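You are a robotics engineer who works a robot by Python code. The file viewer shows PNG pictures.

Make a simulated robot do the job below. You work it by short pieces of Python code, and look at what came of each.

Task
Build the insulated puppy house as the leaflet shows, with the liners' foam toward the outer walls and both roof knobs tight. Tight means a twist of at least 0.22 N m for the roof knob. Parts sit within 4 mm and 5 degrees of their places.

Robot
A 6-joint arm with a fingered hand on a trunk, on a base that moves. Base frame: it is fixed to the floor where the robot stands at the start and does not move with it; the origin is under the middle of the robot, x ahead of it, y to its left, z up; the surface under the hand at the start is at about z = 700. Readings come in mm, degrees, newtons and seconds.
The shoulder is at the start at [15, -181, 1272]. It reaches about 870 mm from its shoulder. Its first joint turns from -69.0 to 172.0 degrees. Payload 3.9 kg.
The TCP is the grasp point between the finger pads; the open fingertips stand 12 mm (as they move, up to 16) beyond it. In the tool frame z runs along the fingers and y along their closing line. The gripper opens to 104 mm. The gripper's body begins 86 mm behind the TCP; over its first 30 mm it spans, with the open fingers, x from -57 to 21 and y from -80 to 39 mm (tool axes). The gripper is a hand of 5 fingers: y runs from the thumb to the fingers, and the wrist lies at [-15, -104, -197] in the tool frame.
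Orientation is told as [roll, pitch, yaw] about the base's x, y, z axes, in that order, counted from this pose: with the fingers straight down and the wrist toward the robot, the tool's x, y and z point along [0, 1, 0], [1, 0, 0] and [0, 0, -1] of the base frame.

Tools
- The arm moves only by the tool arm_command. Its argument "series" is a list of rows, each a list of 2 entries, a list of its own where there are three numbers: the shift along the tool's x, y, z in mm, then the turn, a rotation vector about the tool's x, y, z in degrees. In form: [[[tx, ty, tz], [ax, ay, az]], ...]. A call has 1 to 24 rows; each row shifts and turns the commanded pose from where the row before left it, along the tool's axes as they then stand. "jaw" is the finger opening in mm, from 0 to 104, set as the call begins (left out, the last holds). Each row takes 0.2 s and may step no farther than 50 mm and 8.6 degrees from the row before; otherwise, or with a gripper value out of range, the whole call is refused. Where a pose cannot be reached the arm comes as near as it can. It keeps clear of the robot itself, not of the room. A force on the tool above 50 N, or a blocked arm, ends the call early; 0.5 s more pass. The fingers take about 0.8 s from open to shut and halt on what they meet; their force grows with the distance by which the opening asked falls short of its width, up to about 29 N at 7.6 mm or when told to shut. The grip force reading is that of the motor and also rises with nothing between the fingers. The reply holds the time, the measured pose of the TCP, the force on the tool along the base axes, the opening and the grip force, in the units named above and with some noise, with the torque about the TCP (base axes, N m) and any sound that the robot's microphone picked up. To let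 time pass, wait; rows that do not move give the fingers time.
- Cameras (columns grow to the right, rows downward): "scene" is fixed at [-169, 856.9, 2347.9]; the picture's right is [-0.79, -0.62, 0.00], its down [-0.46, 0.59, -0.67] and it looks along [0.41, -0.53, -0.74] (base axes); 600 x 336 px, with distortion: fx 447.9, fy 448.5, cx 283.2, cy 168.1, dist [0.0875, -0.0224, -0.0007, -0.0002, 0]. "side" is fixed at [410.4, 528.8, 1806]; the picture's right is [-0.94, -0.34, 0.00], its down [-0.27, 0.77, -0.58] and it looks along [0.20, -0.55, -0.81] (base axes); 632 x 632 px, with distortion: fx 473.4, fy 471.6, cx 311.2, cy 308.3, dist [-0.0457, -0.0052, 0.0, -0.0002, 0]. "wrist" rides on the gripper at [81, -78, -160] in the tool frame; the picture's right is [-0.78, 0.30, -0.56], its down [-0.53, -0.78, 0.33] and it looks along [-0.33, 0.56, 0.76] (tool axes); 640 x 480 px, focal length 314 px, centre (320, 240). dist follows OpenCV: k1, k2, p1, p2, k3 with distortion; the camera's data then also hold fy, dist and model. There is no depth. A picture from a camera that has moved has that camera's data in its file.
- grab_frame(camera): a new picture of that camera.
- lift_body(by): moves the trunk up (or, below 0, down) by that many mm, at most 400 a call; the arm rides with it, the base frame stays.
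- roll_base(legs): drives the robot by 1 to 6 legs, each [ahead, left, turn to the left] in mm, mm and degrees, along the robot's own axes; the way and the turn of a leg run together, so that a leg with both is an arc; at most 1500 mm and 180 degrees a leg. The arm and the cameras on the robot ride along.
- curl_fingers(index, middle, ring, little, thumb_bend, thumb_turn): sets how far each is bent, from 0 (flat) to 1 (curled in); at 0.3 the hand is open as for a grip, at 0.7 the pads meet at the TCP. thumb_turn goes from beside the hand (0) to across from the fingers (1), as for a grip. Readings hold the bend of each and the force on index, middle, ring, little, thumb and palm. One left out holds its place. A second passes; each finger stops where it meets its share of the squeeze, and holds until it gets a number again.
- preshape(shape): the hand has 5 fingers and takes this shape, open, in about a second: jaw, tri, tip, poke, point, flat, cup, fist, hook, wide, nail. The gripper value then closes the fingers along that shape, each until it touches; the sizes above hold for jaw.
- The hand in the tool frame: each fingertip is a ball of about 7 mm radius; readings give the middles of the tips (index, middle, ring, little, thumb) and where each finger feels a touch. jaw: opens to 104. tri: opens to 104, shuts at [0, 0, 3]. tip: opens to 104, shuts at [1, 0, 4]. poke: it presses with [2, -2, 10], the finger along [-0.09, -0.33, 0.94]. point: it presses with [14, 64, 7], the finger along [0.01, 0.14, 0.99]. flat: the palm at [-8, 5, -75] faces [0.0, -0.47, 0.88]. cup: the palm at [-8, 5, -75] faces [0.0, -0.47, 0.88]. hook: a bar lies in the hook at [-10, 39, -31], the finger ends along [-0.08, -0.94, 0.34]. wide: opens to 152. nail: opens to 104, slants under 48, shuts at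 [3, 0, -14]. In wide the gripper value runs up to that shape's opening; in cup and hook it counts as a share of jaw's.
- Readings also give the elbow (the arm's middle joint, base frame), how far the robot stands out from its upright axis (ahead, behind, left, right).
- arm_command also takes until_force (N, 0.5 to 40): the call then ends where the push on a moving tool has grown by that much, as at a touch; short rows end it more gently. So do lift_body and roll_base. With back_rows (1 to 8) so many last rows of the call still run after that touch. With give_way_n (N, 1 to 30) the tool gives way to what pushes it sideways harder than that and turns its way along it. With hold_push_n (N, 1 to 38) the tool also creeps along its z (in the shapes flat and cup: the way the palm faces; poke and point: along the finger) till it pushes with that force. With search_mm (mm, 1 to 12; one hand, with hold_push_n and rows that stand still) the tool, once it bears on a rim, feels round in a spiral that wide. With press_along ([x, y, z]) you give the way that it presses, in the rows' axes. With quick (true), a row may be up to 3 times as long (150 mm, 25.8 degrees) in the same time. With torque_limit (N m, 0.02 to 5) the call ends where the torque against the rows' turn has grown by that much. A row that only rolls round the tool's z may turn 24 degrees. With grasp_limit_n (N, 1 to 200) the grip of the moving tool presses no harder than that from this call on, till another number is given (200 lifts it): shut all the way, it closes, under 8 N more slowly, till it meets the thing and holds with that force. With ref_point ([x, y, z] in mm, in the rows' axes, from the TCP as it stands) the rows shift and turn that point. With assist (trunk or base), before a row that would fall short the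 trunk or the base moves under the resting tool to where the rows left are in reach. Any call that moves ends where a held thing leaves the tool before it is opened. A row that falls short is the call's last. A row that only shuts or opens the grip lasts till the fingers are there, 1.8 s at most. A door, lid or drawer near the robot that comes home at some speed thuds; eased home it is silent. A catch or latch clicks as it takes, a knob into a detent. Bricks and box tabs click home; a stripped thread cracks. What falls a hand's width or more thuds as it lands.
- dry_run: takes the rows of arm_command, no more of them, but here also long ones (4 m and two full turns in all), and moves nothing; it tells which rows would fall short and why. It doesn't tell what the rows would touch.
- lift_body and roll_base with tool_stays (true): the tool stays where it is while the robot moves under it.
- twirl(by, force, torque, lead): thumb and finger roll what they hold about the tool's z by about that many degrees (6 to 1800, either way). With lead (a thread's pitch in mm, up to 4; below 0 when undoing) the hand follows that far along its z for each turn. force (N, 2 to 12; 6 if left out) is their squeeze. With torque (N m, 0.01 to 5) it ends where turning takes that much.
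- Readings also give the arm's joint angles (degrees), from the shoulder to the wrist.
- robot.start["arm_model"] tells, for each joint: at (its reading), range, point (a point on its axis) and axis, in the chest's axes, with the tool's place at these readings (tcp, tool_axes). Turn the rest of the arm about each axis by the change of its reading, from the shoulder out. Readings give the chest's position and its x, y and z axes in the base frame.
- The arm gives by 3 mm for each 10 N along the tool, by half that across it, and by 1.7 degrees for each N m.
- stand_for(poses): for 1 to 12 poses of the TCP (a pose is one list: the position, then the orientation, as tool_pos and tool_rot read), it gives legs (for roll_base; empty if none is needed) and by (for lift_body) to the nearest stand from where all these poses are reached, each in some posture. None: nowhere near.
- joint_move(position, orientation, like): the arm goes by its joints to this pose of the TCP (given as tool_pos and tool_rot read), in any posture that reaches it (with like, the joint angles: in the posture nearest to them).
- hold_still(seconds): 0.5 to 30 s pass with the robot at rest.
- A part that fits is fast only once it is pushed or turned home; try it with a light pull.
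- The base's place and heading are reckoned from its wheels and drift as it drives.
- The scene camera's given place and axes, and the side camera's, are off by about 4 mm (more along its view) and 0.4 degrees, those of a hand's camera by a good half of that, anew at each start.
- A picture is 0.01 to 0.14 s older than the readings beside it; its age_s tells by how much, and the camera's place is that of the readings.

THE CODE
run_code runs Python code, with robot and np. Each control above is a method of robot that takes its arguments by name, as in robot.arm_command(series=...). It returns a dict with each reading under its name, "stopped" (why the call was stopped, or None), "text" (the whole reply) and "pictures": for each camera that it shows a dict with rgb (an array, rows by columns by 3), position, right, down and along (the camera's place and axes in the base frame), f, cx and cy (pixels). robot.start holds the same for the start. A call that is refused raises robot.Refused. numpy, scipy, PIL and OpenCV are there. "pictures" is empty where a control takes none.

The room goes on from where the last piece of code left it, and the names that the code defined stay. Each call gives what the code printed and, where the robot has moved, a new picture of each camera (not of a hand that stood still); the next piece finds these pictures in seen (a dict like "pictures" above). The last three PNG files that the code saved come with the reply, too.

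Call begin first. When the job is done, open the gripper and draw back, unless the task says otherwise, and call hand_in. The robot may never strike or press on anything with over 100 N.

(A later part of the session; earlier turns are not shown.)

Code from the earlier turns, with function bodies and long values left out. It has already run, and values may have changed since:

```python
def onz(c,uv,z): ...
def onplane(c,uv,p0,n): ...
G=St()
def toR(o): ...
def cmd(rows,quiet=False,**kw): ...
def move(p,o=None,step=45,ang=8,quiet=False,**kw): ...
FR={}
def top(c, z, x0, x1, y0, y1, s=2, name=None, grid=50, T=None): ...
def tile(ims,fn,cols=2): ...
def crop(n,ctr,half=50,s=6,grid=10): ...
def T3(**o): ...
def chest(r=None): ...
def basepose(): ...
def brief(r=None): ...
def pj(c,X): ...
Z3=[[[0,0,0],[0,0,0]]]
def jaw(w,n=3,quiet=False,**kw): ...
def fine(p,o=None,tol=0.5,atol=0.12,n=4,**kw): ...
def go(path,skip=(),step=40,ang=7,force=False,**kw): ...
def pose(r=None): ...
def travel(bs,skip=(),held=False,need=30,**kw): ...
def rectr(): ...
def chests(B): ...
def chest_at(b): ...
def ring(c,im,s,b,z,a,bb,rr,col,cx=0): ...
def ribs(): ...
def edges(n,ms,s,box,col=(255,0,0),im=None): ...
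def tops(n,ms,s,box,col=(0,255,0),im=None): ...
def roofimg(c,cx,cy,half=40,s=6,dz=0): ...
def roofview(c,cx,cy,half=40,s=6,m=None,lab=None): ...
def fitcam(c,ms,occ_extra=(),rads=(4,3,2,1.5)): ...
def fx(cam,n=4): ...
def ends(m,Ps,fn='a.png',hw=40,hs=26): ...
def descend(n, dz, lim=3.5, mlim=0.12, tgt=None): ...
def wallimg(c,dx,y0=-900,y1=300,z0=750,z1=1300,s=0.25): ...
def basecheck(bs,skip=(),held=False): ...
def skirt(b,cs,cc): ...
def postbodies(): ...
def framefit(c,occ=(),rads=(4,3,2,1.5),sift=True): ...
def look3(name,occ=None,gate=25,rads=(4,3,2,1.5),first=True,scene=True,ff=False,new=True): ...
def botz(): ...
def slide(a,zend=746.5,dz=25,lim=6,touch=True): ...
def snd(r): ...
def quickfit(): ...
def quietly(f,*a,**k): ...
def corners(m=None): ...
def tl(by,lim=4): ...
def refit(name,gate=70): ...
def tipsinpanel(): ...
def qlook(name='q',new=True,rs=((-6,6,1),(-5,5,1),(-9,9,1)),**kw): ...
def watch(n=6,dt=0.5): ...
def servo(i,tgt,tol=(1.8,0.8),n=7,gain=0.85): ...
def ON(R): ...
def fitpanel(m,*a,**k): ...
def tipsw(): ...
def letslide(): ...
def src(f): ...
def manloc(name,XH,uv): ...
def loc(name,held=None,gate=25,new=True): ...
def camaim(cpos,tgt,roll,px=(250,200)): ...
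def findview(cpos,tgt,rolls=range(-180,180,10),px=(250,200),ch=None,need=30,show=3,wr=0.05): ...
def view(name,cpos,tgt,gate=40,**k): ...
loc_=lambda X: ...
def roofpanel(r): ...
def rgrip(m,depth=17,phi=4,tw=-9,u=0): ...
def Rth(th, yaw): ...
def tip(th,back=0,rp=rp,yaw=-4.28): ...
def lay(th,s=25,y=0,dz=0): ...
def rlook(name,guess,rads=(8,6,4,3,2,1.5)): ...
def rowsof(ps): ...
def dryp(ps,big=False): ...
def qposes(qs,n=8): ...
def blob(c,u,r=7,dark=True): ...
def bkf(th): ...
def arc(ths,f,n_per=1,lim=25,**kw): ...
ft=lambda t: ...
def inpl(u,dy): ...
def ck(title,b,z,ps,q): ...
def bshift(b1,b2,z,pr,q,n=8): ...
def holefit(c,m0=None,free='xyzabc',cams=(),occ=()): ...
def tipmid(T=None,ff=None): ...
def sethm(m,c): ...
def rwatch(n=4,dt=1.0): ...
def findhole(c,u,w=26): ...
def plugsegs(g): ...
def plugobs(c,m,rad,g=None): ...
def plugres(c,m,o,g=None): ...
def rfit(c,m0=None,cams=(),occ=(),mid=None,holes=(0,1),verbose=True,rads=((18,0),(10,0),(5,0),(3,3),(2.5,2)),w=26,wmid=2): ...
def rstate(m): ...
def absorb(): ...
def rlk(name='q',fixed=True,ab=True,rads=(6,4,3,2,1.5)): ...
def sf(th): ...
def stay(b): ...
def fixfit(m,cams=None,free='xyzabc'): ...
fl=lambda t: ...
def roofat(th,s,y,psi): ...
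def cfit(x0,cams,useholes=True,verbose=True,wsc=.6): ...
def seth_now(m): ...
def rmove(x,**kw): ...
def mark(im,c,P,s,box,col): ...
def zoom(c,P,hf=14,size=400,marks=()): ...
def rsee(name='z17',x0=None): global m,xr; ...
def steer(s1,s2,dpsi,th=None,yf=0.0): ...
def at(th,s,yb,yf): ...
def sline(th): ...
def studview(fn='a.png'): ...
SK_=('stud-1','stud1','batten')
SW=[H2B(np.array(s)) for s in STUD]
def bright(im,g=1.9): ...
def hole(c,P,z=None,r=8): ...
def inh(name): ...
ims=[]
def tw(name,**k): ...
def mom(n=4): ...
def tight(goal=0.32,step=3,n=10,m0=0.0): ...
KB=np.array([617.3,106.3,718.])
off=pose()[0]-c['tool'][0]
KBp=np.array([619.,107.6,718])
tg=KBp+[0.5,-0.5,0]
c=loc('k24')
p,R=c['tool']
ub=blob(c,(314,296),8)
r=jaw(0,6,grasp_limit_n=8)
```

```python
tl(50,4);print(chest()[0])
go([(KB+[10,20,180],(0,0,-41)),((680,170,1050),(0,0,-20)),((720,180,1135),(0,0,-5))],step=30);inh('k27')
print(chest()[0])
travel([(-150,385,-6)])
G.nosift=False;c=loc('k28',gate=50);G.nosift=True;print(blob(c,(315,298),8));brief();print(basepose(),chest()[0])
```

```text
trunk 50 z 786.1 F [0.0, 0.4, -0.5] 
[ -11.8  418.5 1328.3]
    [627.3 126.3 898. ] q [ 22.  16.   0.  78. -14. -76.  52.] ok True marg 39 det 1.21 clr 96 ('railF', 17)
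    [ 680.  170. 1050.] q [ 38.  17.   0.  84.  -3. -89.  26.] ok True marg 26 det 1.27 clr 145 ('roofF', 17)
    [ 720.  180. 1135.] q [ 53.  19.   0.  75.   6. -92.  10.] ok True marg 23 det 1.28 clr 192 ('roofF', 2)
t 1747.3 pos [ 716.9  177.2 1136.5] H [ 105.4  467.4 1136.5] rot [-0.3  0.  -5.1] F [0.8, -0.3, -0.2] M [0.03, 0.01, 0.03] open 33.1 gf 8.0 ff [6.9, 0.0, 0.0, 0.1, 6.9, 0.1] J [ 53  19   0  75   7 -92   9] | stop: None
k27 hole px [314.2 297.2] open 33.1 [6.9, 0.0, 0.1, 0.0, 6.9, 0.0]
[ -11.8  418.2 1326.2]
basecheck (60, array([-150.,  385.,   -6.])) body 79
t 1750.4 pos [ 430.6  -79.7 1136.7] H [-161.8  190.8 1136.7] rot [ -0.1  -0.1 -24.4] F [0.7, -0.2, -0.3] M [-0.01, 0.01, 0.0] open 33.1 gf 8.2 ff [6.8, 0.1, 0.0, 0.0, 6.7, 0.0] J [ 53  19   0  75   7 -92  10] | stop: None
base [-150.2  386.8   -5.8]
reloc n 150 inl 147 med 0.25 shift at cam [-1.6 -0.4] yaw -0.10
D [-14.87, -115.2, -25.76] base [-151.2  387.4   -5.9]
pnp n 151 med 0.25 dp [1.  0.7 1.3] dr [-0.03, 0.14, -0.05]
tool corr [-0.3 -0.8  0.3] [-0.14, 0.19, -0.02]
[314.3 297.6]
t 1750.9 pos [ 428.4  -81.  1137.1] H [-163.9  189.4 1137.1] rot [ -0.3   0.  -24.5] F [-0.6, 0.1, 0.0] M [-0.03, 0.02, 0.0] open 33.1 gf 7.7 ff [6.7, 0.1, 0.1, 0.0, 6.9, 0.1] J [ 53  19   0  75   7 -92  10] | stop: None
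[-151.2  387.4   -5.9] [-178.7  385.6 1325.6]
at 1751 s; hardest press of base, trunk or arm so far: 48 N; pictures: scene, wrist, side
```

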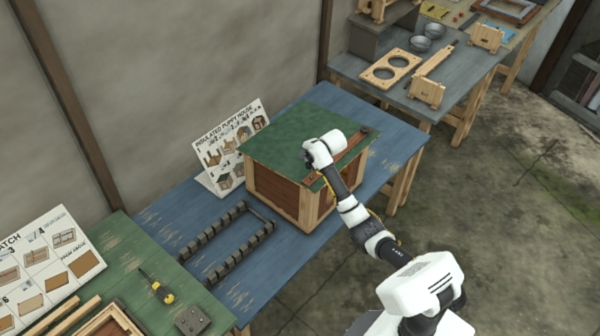

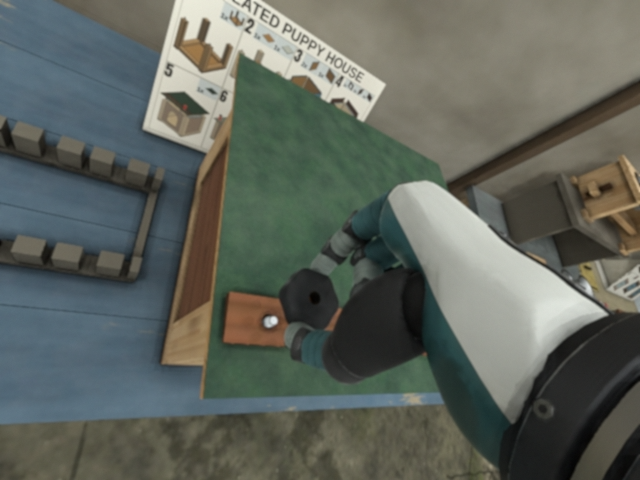

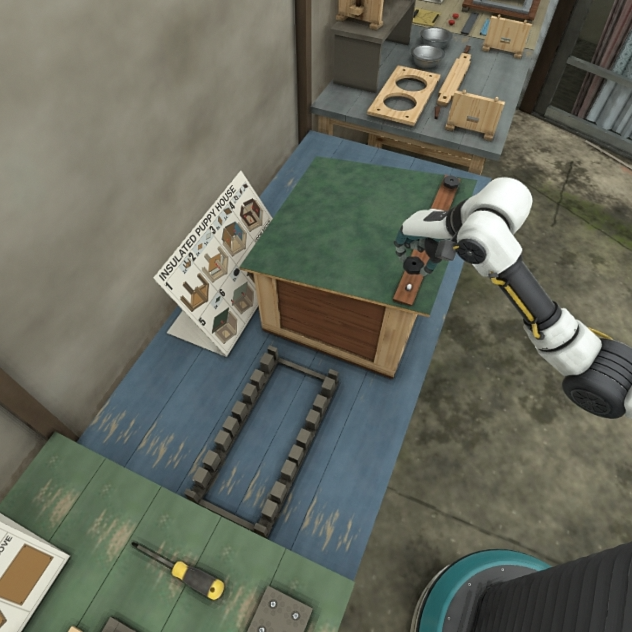

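```python
S0=SW[0].copy()
go([(S0+[70,-75,45],(0,0,0))],skip=SK_);loc('t1')
go([(S0+[0,-40,50],(0,0,0))],skip=SK_);loc('t2')
jaw(0,2,grasp_limit_n=11,quiet=True)
move(S0+[0,0,60],(0,0,0),step=20,quiet=True);fine(S0+[0,0,56],(0,0,0),n=3);loc('t3');print(blob(FR['t3'],(315,298),8));brief()
ims=[]
for n in('k28','t1','t2','t3'):
    u=pj(FR[n],S0[None])[0];print(n,u);ims.append(crop(n,u,22,10,5))
ims+=[top(FR['t1'],1043.5,S0[0]-22,S0[0]+22,S0[1]-22,S0[1]+22,10,grid=5)]
tile(ims,'a.png',3)
```

```text
[ 495.2 -168.9 1100.8] q [ 86.  23.   0.   8.  21. -62. -35.] ok False marg 6 det 0.25 clr 93 ('roofF', 17)
Traceback (most recent call last):
  File "code329", line 2, in <module>
    go([(S0+[70,-75,45],(0,0,0))],skip=SK_);loc('t1')
    ~~^^^^^^^^^^^^^^^^^^^^^^^^^^^^^^^^^^^^^
  File "code35", line 18, in go
    if not check(path,skip) and not force: raise RuntimeError('path check failed')
                                           ^^^^^^^^^^^^^^^^^^^^^^^^^^^^^^^^^^^^^^^
RuntimeError: path check failed
at 1751 s; hardest press of base, trunk or arm so far: 48 N; pictures: none, as the robot has not moved
```

```python
go([(S0+[48,-35,45],(0,0,0))],skip=SK_);loc('t1')
go([(S0+[0,-40,50],(0,0,0))],skip=SK_);loc('t2')
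jaw(0,2,grasp_limit_n=11,quiet=True)
move(S0+[0,0,60],(0,0,0),step=20,quiet=True);fine(S0+[0,0,56],(0,0,0),n=3);loc('t3');print(blob(FR['t3'],(315,298),8));brief()
ims=[]
for n in('k28','t1','t2','t3'):
    u=pj(FR[n],S0[None])[0];print(n,u);ims.append(crop(n,u,22,10,5))
ims+=[top(FR['t1'],1043.5,S0[0]-22,S0[0]+22,S0[1]-22,S0[1]+22,10,grid=5)]
tile(ims,'a.png',3)
```

```text
[ 473.2 -128.9 1100.8] q [ 67.  23.   0.  42.  24. -77. -23.] ok True marg 26 det 0.84 clr 93 ('roofF', 17)
t 1752.2 pos [ 477.4 -129.9 1102.2] H [-111.6  144.  1102.2] rot [0.2 0.3 0.2] F [0.9, -0.4, 0.4] M [0.03, 0.03, 0.0] open 33.1 gf 7.9 ff [6.7, 0.0, 0.1, 0.1, 6.7, 0.1] J [ 71  23   0  36  24 -74 -25] | stop: None
    [ 425.2 -133.9 1105.8] q [ 55.  29.   0.  65.  31. -86. -17.] ok True marg 29 det 1.03 clr 91 ('roofF', 17)
t 1754.3 pos [ 418.5 -132.6 1104.3] H [-170.1  137.2 1104.3] rot [-0.1  0.   0.1] F [0.3, -0.5, 0.1] M [-0.01, 0.01, -0.01] open 33.1 gf 8.4 ff [6.6, 0.0, 0.0, 0.0, 6.7, 0.1] J [ 54  30   0  66  32 -86 -17] | stop: None
fine err [-0.2 -0.   0.3] [0.1, 0.0, -0.04] F [-0.5, 0.4, 0.5]
[314.2 297.4]
t 1758.4 pos [ 425.2  -93.6 1111.3] H [-166.3  176.5 1111.3] rot [-0.1  0.   0. ] F [0.1, 0.4, 0.1] M [0.02, 0.0, 0.02] open 33.6 gf 11.5 ff [10.4, 0.0, 0.0, 0.0, 10.5, 0.0] J [ 52  26   0  72  28 -89 -13] | stop: None
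k28 [271.6 320.7]
t1 [198.9 359.3]
t2 [237.1 275.6]
t3 [273.9 310.1]
at 1758 s; hardest press of base, trunk or arm so far: 48 N; pictures: scene, wrist, side, a.png
```

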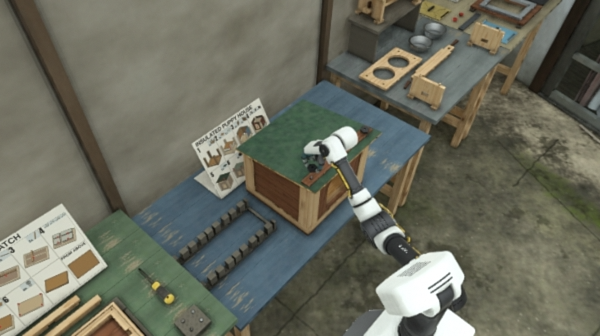

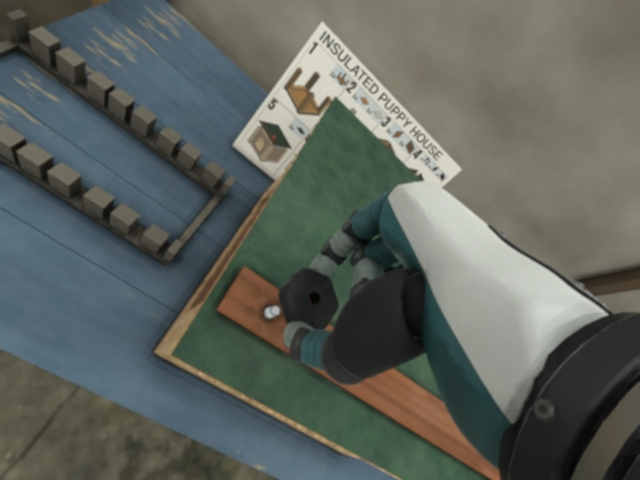

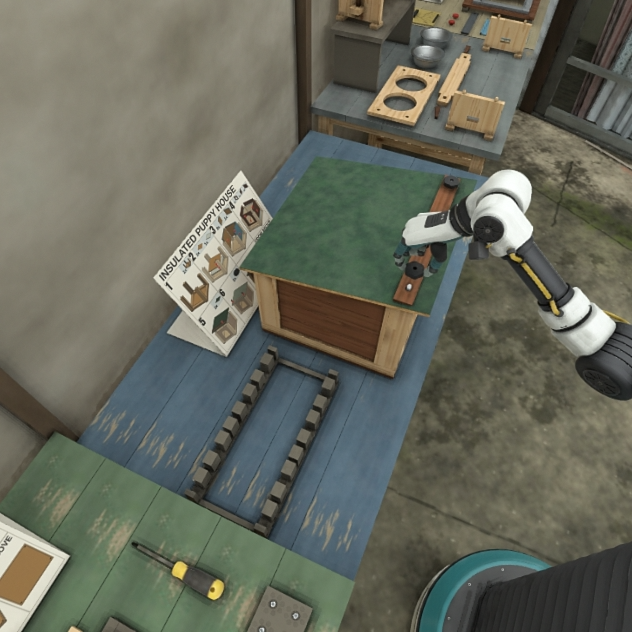

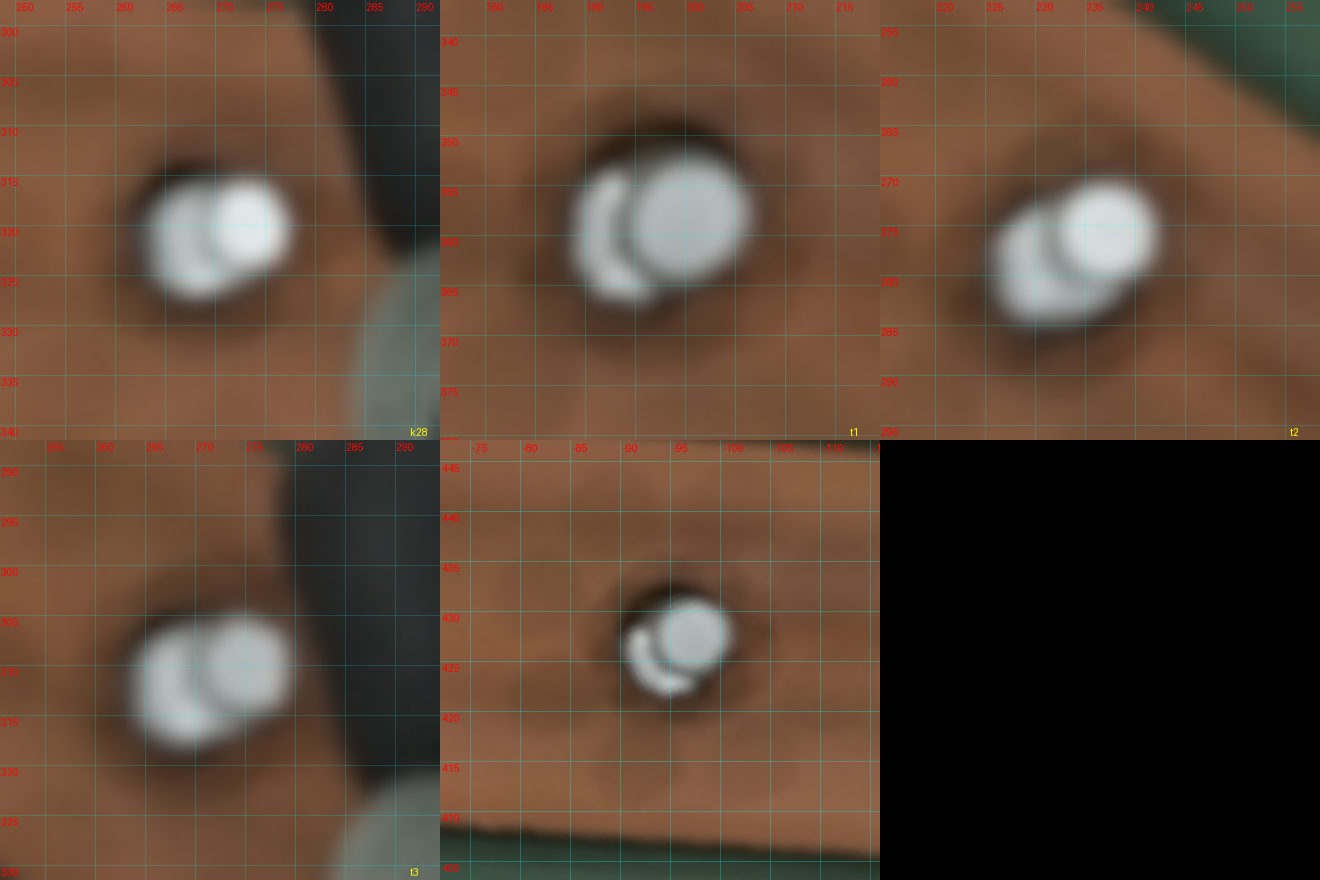

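```python
o=dict(k28=(273.3,320.2),t1=(200.4,358.0),t2=(237.2,275.5),t3=(274.8,309.8));X=T3(**o)
def intool(c,u,zt): p,R=c['tool'];return R.T@(onplane(c,u,p+R@[0,0,zt],R[:,2])-p)
sA=intool(FR['s4'],(273.3,310.8),1111.9-1057);hA=intool(FR['s4'],(316,295.4),-4.5)
sB=intool(FR['t3'],(274.8,309.8),1111.3-1056.5);hB=intool(FR['t3'],(314.2,297.4),-3.5)
print(sA,hA,sB,hB)
dt=(sB-hB)[:2];print('need shift tool xy',dt,'A had',(sA-hA)[:2],'and ended (-0.3,-1.5)')
p0,R=pose();tg=p0+R@[dt[0],dt[1]-0.5,0];print(tg)
s=fx('side',6);tile([zoom(s,S0+[0,0,25],30,720,marks=[(S0,(255,0,0)),(p0+R@hB,(255,255,0))])],'a.png',1)
move([tg[0],tg[1],1080],(0,0,0),step=6,quiet=True,until_force=2.5);fine([tg[0],tg[1],1077],(0,0,0),n=4,tol=0.7,until_force=2.5);brief()
```

```text
[ 425.4  -94.2 1056.9] H [-166.   176.  1056.9] res [0.7 0.6 0.7 0.2]
[-0.9  0.8 54.9] [-0.3  0.2 -4.5] [-1.7  2.  54.8] [-0.1 -1.1 -3.5]
need shift tool xy [-1.6  3.1] A had [-0.6  0.6] and ended (-0.3,-1.5)
[ 427.7  -95.2 1111.3]
fine err [0.1 1.  0.6] [-0.0, -0.4, 0.06] F [0.7, -0.5, -0.4]
t 1763.4 pos [ 427.6  -96.2 1076.4] H [-163.7  174.1 1076.4] rot [-0.   0.4 -0.1] F [0.7, -0.5, -0.4] M [0.0, 0.01, 0.02] open 33.3 gf 11.5 ff [10.5, 0.1, 0.0, 0.1, 10.3, 0.0] J [ 50  25   0  69  28 -85 -14] | stop: None
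at 1763 s; hardest press of base, trunk or arm so far: 48 N; pictures: scene, wrist, side, a.png
```

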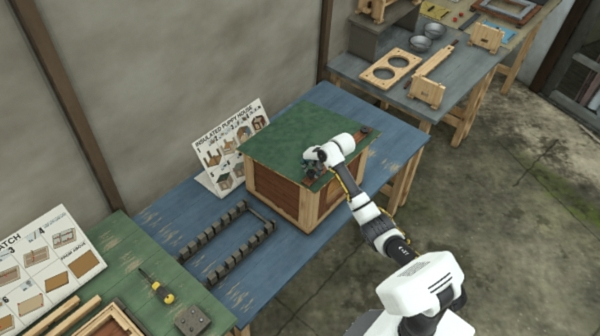

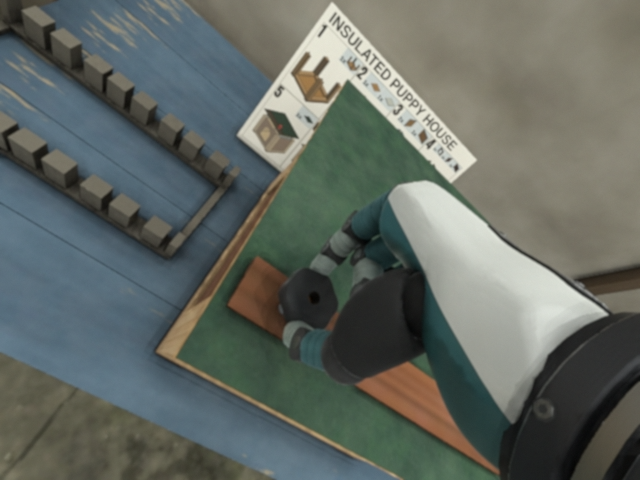

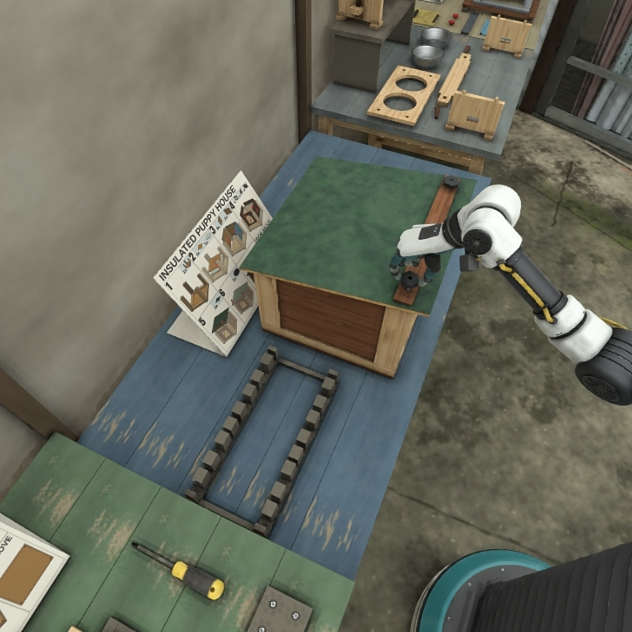

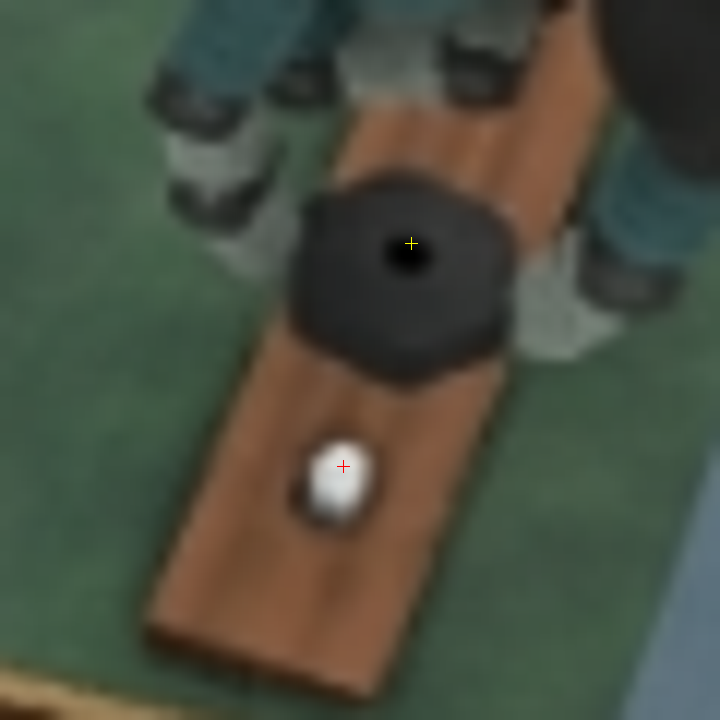

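```python
s=fx('side',8);p,R=pose();uh=blob(s,pj(s,(p+R@hB)[None])[0],3);Xh=onz(s,uh,p[2]+2.5);print(uh,Xh,'stud',S0)
d=S0-Xh;d[2]=0;d=np.clip(d,-2,2)*0.6;print(d)
rows=[[(R.T@d).tolist(),[0,0,0]]]+[[[0,0,1.5],[0,0,0]]]*12
r=cmd(rows,until_force=2.5)
c=loc('t4');print(blob(c,(315,298),8));brief();s=fx('side',6)
tile([bright(crop('t4',(305,300),45,8,10),1.5),zoom(s,S0+[0,0,10],30,720)],'a.png',2)
```

```text
[409.6 277.4] [ 428.3  -95.1 1078.9] stud [ 425.2  -93.9 1055.8]
[-1.2  0.7  0. ]
t 1765.3 pos [ 426.7  -94.6 1073.6] H [-164.7  175.7 1073.6] rot [-0.   0.4 -0.1] F [-1.0, -0.1, 0.4] M [0.0, 0.03, 0.02] open 33.1 gf 11.6 ff [10.8, 0.0, 0.1, 0.0, 11.0, 0.0] J [ 49  26   0  70  28 -85 -14] | stop: stopped in row 7: the force on the tool changed by as much as was asked; the commanded pose now lies on the row's line, as far along as the tool got
[314.9 297.8]
t 1765.8 pos [ 426.4  -95.3 1072.9] H [-164.9  174.9 1072.9] rot [ 0.1  0.3 -0.1] F [-0.6, 1.6, 0.3] M [-0.01, -0.01, 0.0] open 33.1 gf 11.1 ff [10.8, 0.0, 0.0, 0.1, 11.0, 0.0] J [ 49  26   0  70  28 -84 -14] | stop: None
at 1766 s; hardest press of base, trunk or arm so far: 48 N; pictures: scene, wrist, side, a.png
```

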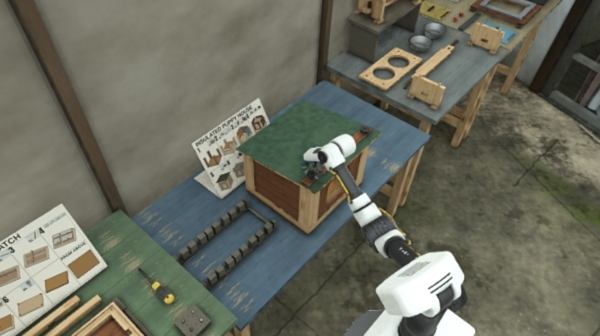

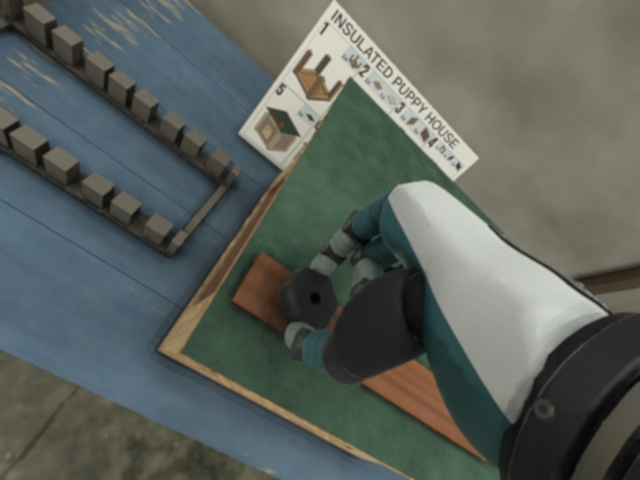

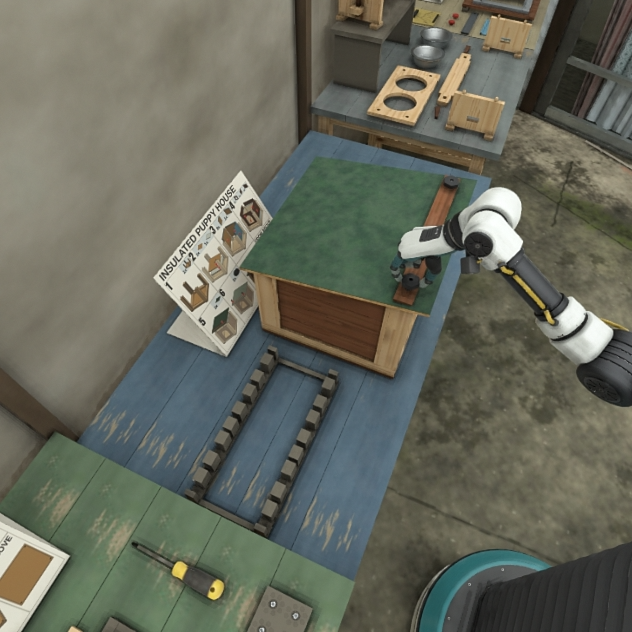

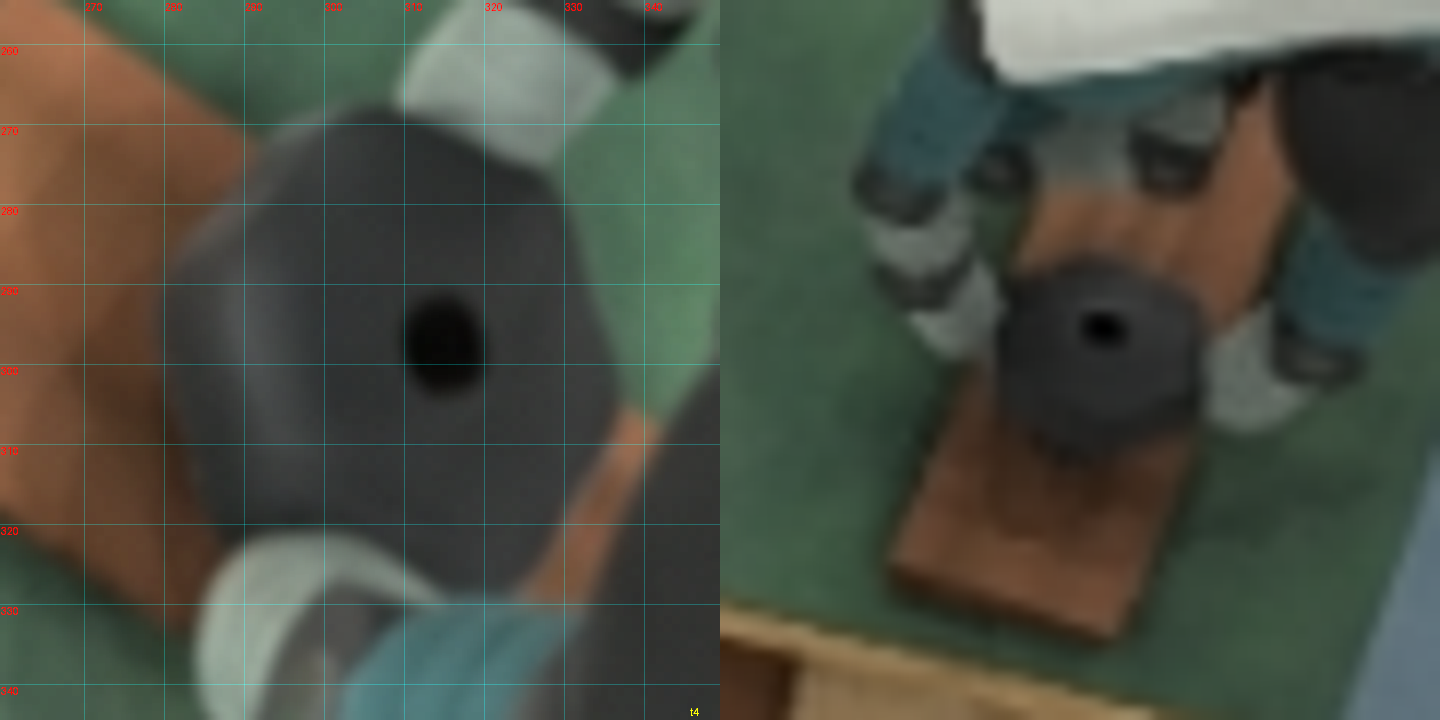

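```python
r=cmd([[[0.5,-0.8,0],[0,0,0]]],quiet=True)
r=cmd(Z3*8,hold_push_n=4,search_mm=3);t=r['text'];print(t[t.index('stops so far'):])
c=loc('t5');print(blob(c,(315,298),8));brief();s=fx('side',6)
tile([bright(crop('t5',(305,300),45,8,10),1.5),zoom(s,S0+[0,0,10],30,720)],'a.png',2)
```

```text
t 1784.3 pos [ 425.   -92.8 1063.4] H [-166.6  177.3 1063.4] rot [ 0.   0.  -0.1] F [2.6, 1.9, 3.1] M [0.02, -0.06, -0.01] open 33.9 gf 11.2 ff [12.2, 0.0, 0.0, 0.0, 9.6, 0.1] J [ 48  26   0  71  29 -84 -13] | stop: None
   >> the tool went since the first touch: [-1.1, 0.7, -1.1]
stops so far: 1
[315.9 295.8]
t 1784.8 pos [ 425.   -92.8 1063.4] H [-166.5  177.4 1063.4] rot [ 0.   0.  -0.1] F [1.5, 0.4, 1.8] M [0.03, -0.06, -0.01] open 33.9 gf 11.2 ff [11.6, 0.0, 0.0, 0.0, 10.2, 0.0] J [ 48  26   0  71  29 -84 -13] | stop: None
at 1785 s; hardest press of base, trunk or arm so far: 48 N; pictures: scene, wrist, side, a.png
```

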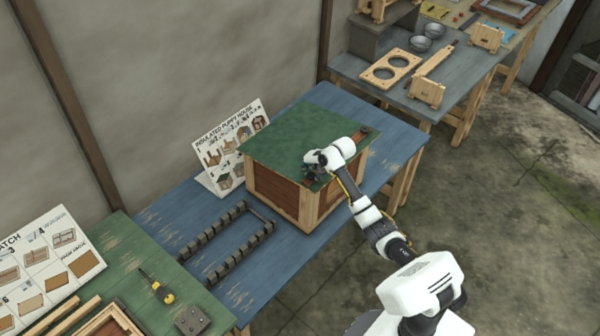

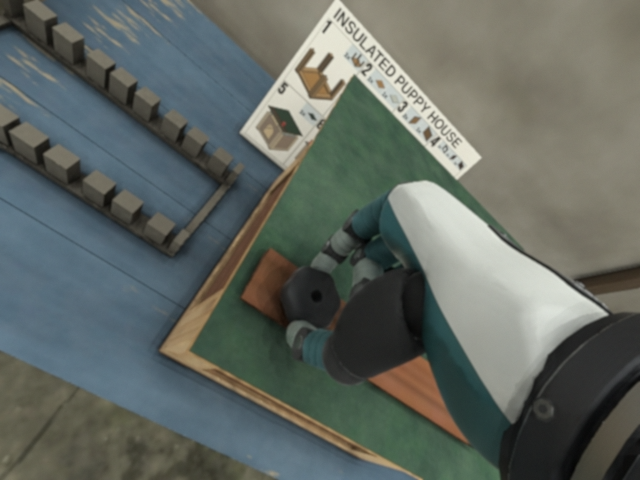

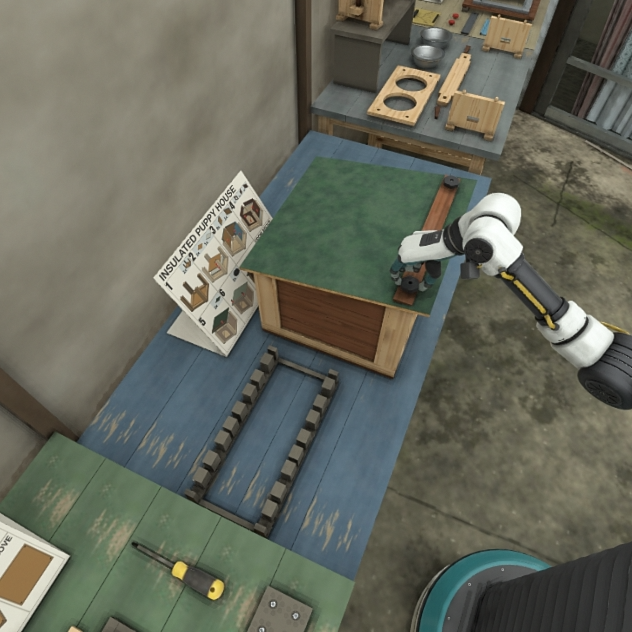

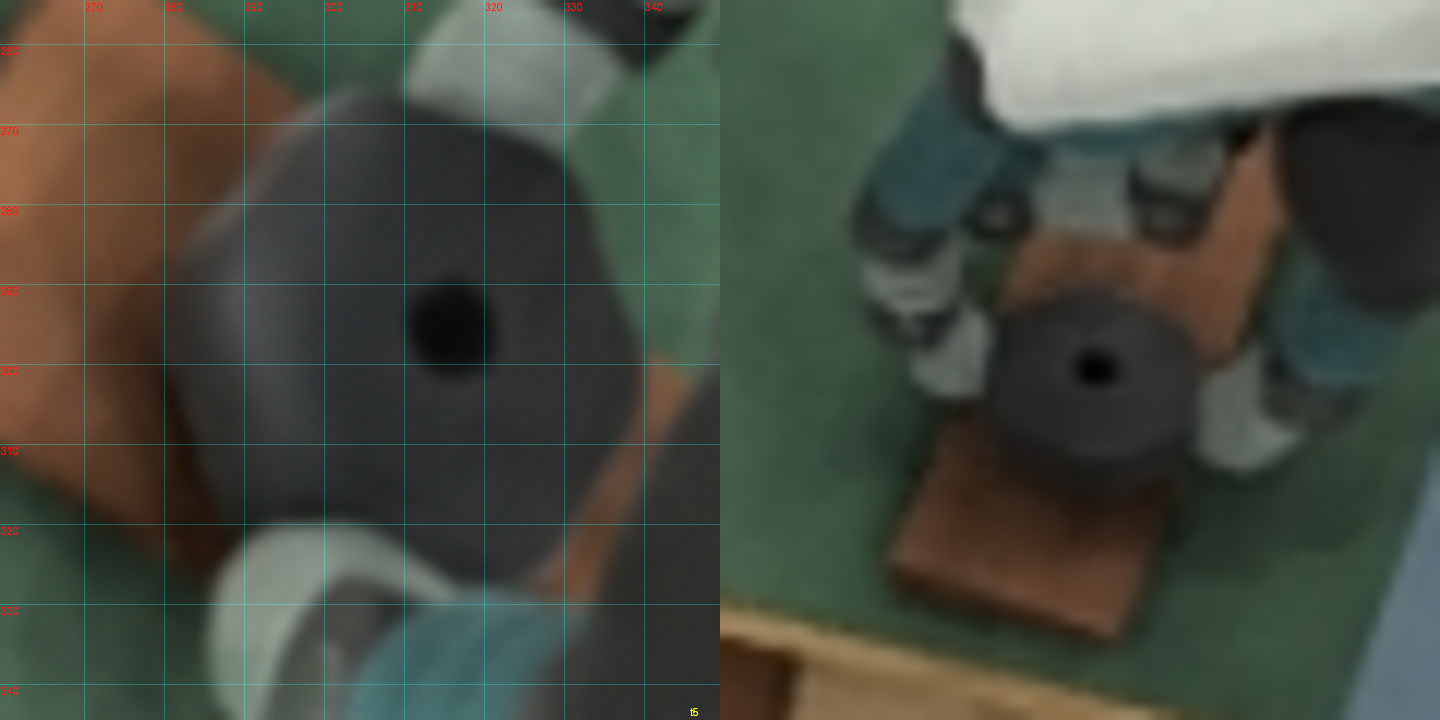

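```python
r=tw('t6',by=480,force=8,lead=1.25,torque=0.15)
s=fx('side',6);im=[zoom(s,S0+[0,0,10],30,600)]
if not r['stopped']:
    r=tw('t7',by=480,force=8,lead=1.25,torque=0.15)
s=fx('side',6);im+=[zoom(s,S0+[0,0,10],30,600)]
tile(im,'a.png',2)
```

```text
stops so far: 1 | fingers rolled: 480.0 | strokes: 12
stopped None
   >> fingers rolled: 480.0
   >> strokes: 12
t 1809.2 pos [ 422.6  -93.5 1061.7] H [-168.9  176.5 1061.7] rot [0.1 0.3 0. ] F [-0.3, -0.6, 0.1] M [-0.03, 0.0, -0.02] open 36.0 gf 0.0 ff [0.0, 0.0, 0.0, 0.0, 0.0, 0.0] J [ 47  26   0  71  29 -84 -13] | stop: None
hole px [316.3 294.7]
stops so far: 1 | fingers rolled: 479.0 | strokes: 12
stopped None
   >> fingers rolled: 479.0
   >> strokes: 12
t 1836.3 pos [ 424.9  -92.4 1060.3] H [-166.7  177.8 1060.3] rot [0.1 0.3 0. ] F [-0.4, 1.1, 0.3] M [0.01, 0.01, 0.02] open 37.9 gf 0.0 ff [0.0, 0.1, 0.1, 0.0, 0.0, 0.0] J [ 47  26   0  70  29 -83 -14] | stop: None
hole px [316.  294.8]
at 1837 s; hardest press of base, trunk or arm so far: 48 N; pictures: scene, wrist, side, a.png
```

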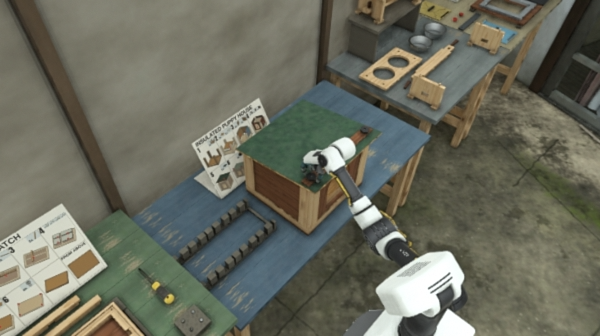

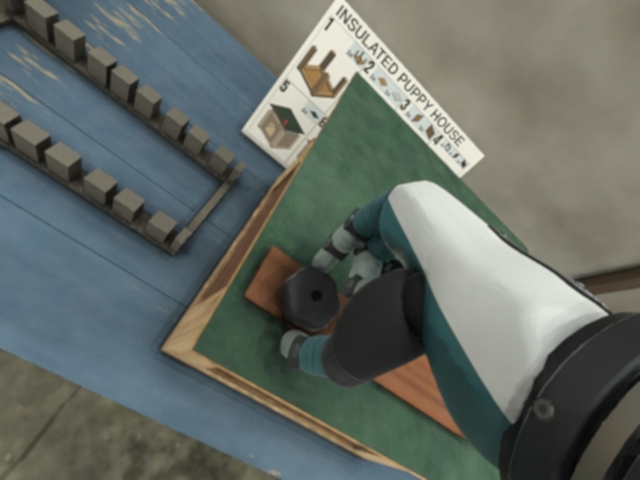

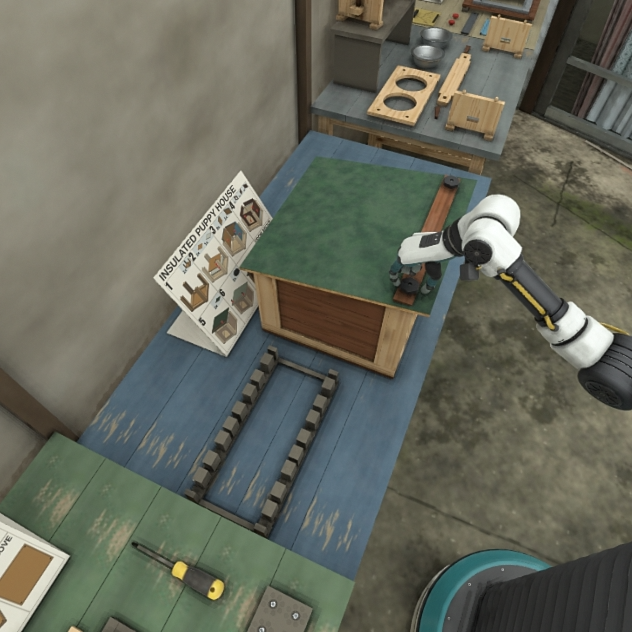

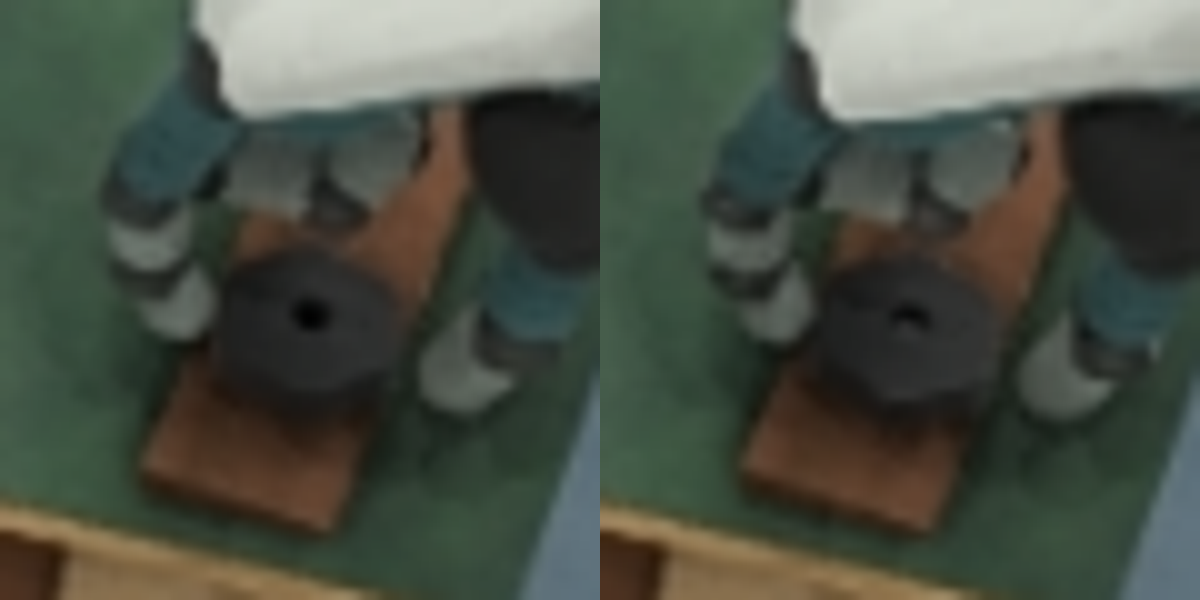

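```python
r=tw('t8',by=450,force=8,lead=1.25,torque=0.15)
r2=jaw(60,4)
c=loc('t9');p,R=c['tool'];X=onz(c,blob(c,(317,295),7),1061.5);print(X,p,pose()[0])
tile([bright(top(FR[n],1060,X[0]-45,X[0]+45,X[1]-45,X[1]+45,6,grid=10),1.7) for n in('t7','t9')],'a.png',2)
```

```text
stops so far: 1 | fingers rolled: 192.0 | strokes: 5 | stopped: the twist at the wrist rose to the torque asked for
stopped the twist at the wrist rose to the torque asked for
   >> fingers rolled: 192.0
   >> strokes: 5
   >> stopped: the twist at the wrist rose to the torque asked for
t 1849.8 pos [ 424.8  -92.4 1060.1] H [-166.7  177.7 1060.1] rot [0.1 0.3 0. ] F [-0.4, -0.6, 0.1] M [-0.06, -0.04, -0.01] open 42.0 gf 0.1 ff [0.0, 0.0, 0.0, 0.0, 0.1, 0.0] J [ 47  26   0  70  29 -83 -14] | stop: the twist at the wrist rose to the torque asked for
hole px [316.1 294.7]
t 1851.7 pos [ 424.9  -92.1 1060. ] H [-166.7  178.  1060. ] rot [0.1 0.3 0. ] F [0.0, 0.0, -0.6] M [0.04, 0.02, 0.02] open 60.8 gf 0.0 ff [0.1, 0.0, 0.0, 0.1, 0.1, 0.0] J [ 47  26   0  70  29 -83 -14] | stop: None
[ 423.9  -93.4 1061.5] [ 422.5  -92.3 1058.3] [ 424.8  -92.2 1060. ]
at 1852 s; hardest press of base, trunk or arm so far: 48 N; pictures: scene, wrist, side, a.png
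```

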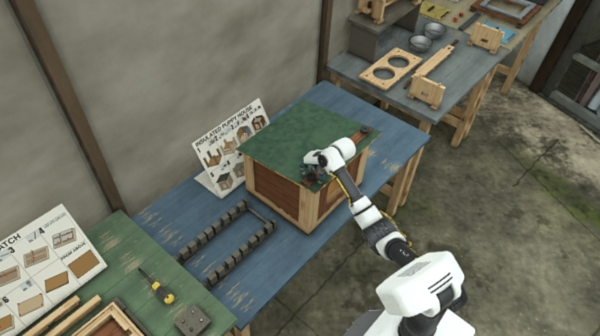

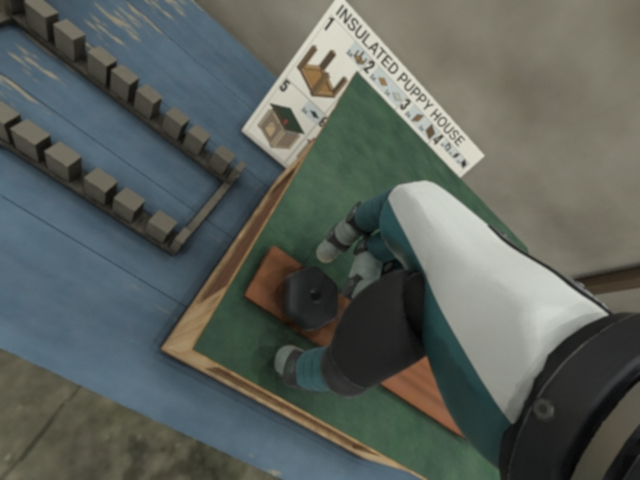

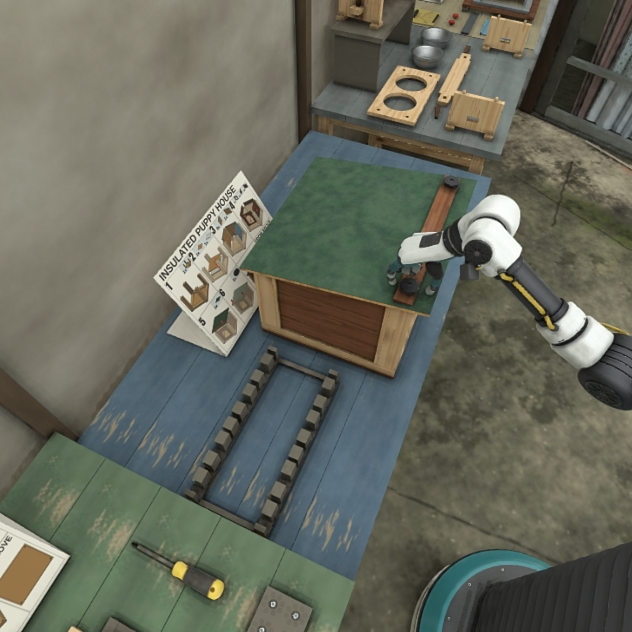

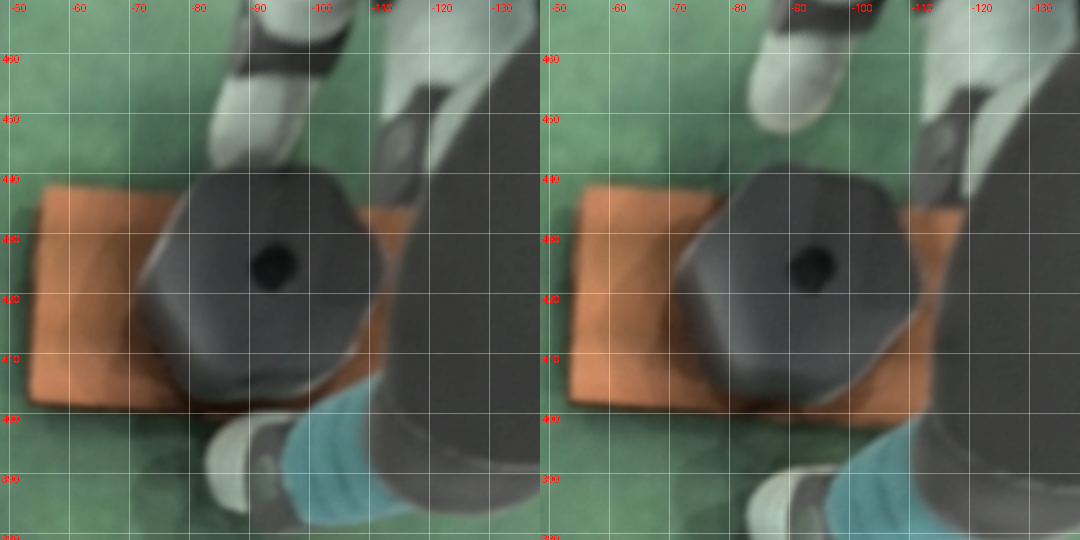

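```python
KP=np.array([425.6,-93.0,1059.3])
move(KP,(0,0,-4),step=5,ang=4,quiet=True);fine(KP,(0,0,-4),n=3)
c=loc('t10');print('hole tool',intool(c,blob(c,(317,295),7),-3.5))
m0=mom(5)
jaw(44,2,quiet=True);r=jaw(0,6,grasp_limit_n=17);mom()
c=loc('t11')
tight(goal=0.32,n=7)
c=loc('t12');X=np.array([424,-93.4,1060])
tile([bright(top(FR[n],1060,X[0]-45,X[0]+45,X[1]-45,X[1]+45,6,grid=10),1.7) for n in('t10','t11','t12')],'a.png',3)
```

```text
fine err [ 0.2  0.1 -0.3] [-0.09, 0.21, -0.14] F [0.4, -0.8, -0.2]
hole tool [-0.6  0.  -3.5]
M [0.004, 0.002, -0.01] sd 0.022 F [0.3, -0.3, 0.3] yaw -3.9 ff 0.0 0.0 tips [-0.1, 36.0, 4.4] [-0.1, -38.2, 2.4]
t 1861.1 pos [ 425.5  -93.3 1059.3] H [-166.   176.8 1059.3] rot [ 0.1 -0.2 -3.9] F [0.3, -1.0, 0.9] M [0.01, 0.0, 0.05] open 33.2 gf 17.2 ff [15.5, 0.0, 0.0, 0.0, 15.2, 0.0] J [ 47  25   0  71  26 -82 -10] | stop: None
M [0.003, 0.002, 0.015] sd 0.005 F [0.6, -0.3, 0.2] yaw -3.9 ff 15.5 15.2 tips [1.5, 23.4, 3.4] [-0.5, -22.8, 3.2]
M [0.0, 0.02, 0.183] sd 0.012 F [-1.9, -1.8, 0.0] yaw -6.9 ff 15.1 18.0 tips [0.0, 23.4, 4.3] [0.1, -25.0, 3.0]
M [0.007, 0.037, 0.227] sd 0.012 F [0.2, -1.3, 0.0] yaw -9.8 ff 16.2 16.9 tips [0.0, 23.4, 4.3] [0.4, -23.8, 3.1]
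M [0.007, -0.003, 0.223] sd 0.012 F [1.5, -1.7, 0.4] yaw -12.8 ff 17.3 15.1 tips [1.1, 23.9, 4.0] [0.8, -23.9, 2.7]
M [0.013, 0.027, 0.257] sd 0.009 F [-1.4, 0.9, -0.4] yaw -15.5 ff 16.2 16.5 tips [0.7, 24.4, 4.0] [0.8, -23.9, 2.7]
M [0.013, 0.017, 0.26] sd 0.028 F [-2.1, 1.9, -0.2] yaw -18.8 ff 15.7 15.9 tips [-0.1, 23.7, 3.5] [-0.1, -23.8, 2.9]
M [0.017, 0.037, 0.233] sd 0.025 F [-1.2, 3.1, -0.1] yaw -21.7 ff 16.4 13.9 tips [-0.1, 23.7, 3.5] [-0.1, -23.8, 2.9]
M [0.02, 0.033, 0.243] sd 0.009 F [-0.3, 3.9, 0.0] yaw -24.9 ff 17.6 14.1 tips [-0.1, 23.7, 3.5] [-0.9, -23.7, 3.4]
at 1881 s; hardest press of base, trunk or arm so far: 48 N; pictures: scene, wrist, side, a.png
```

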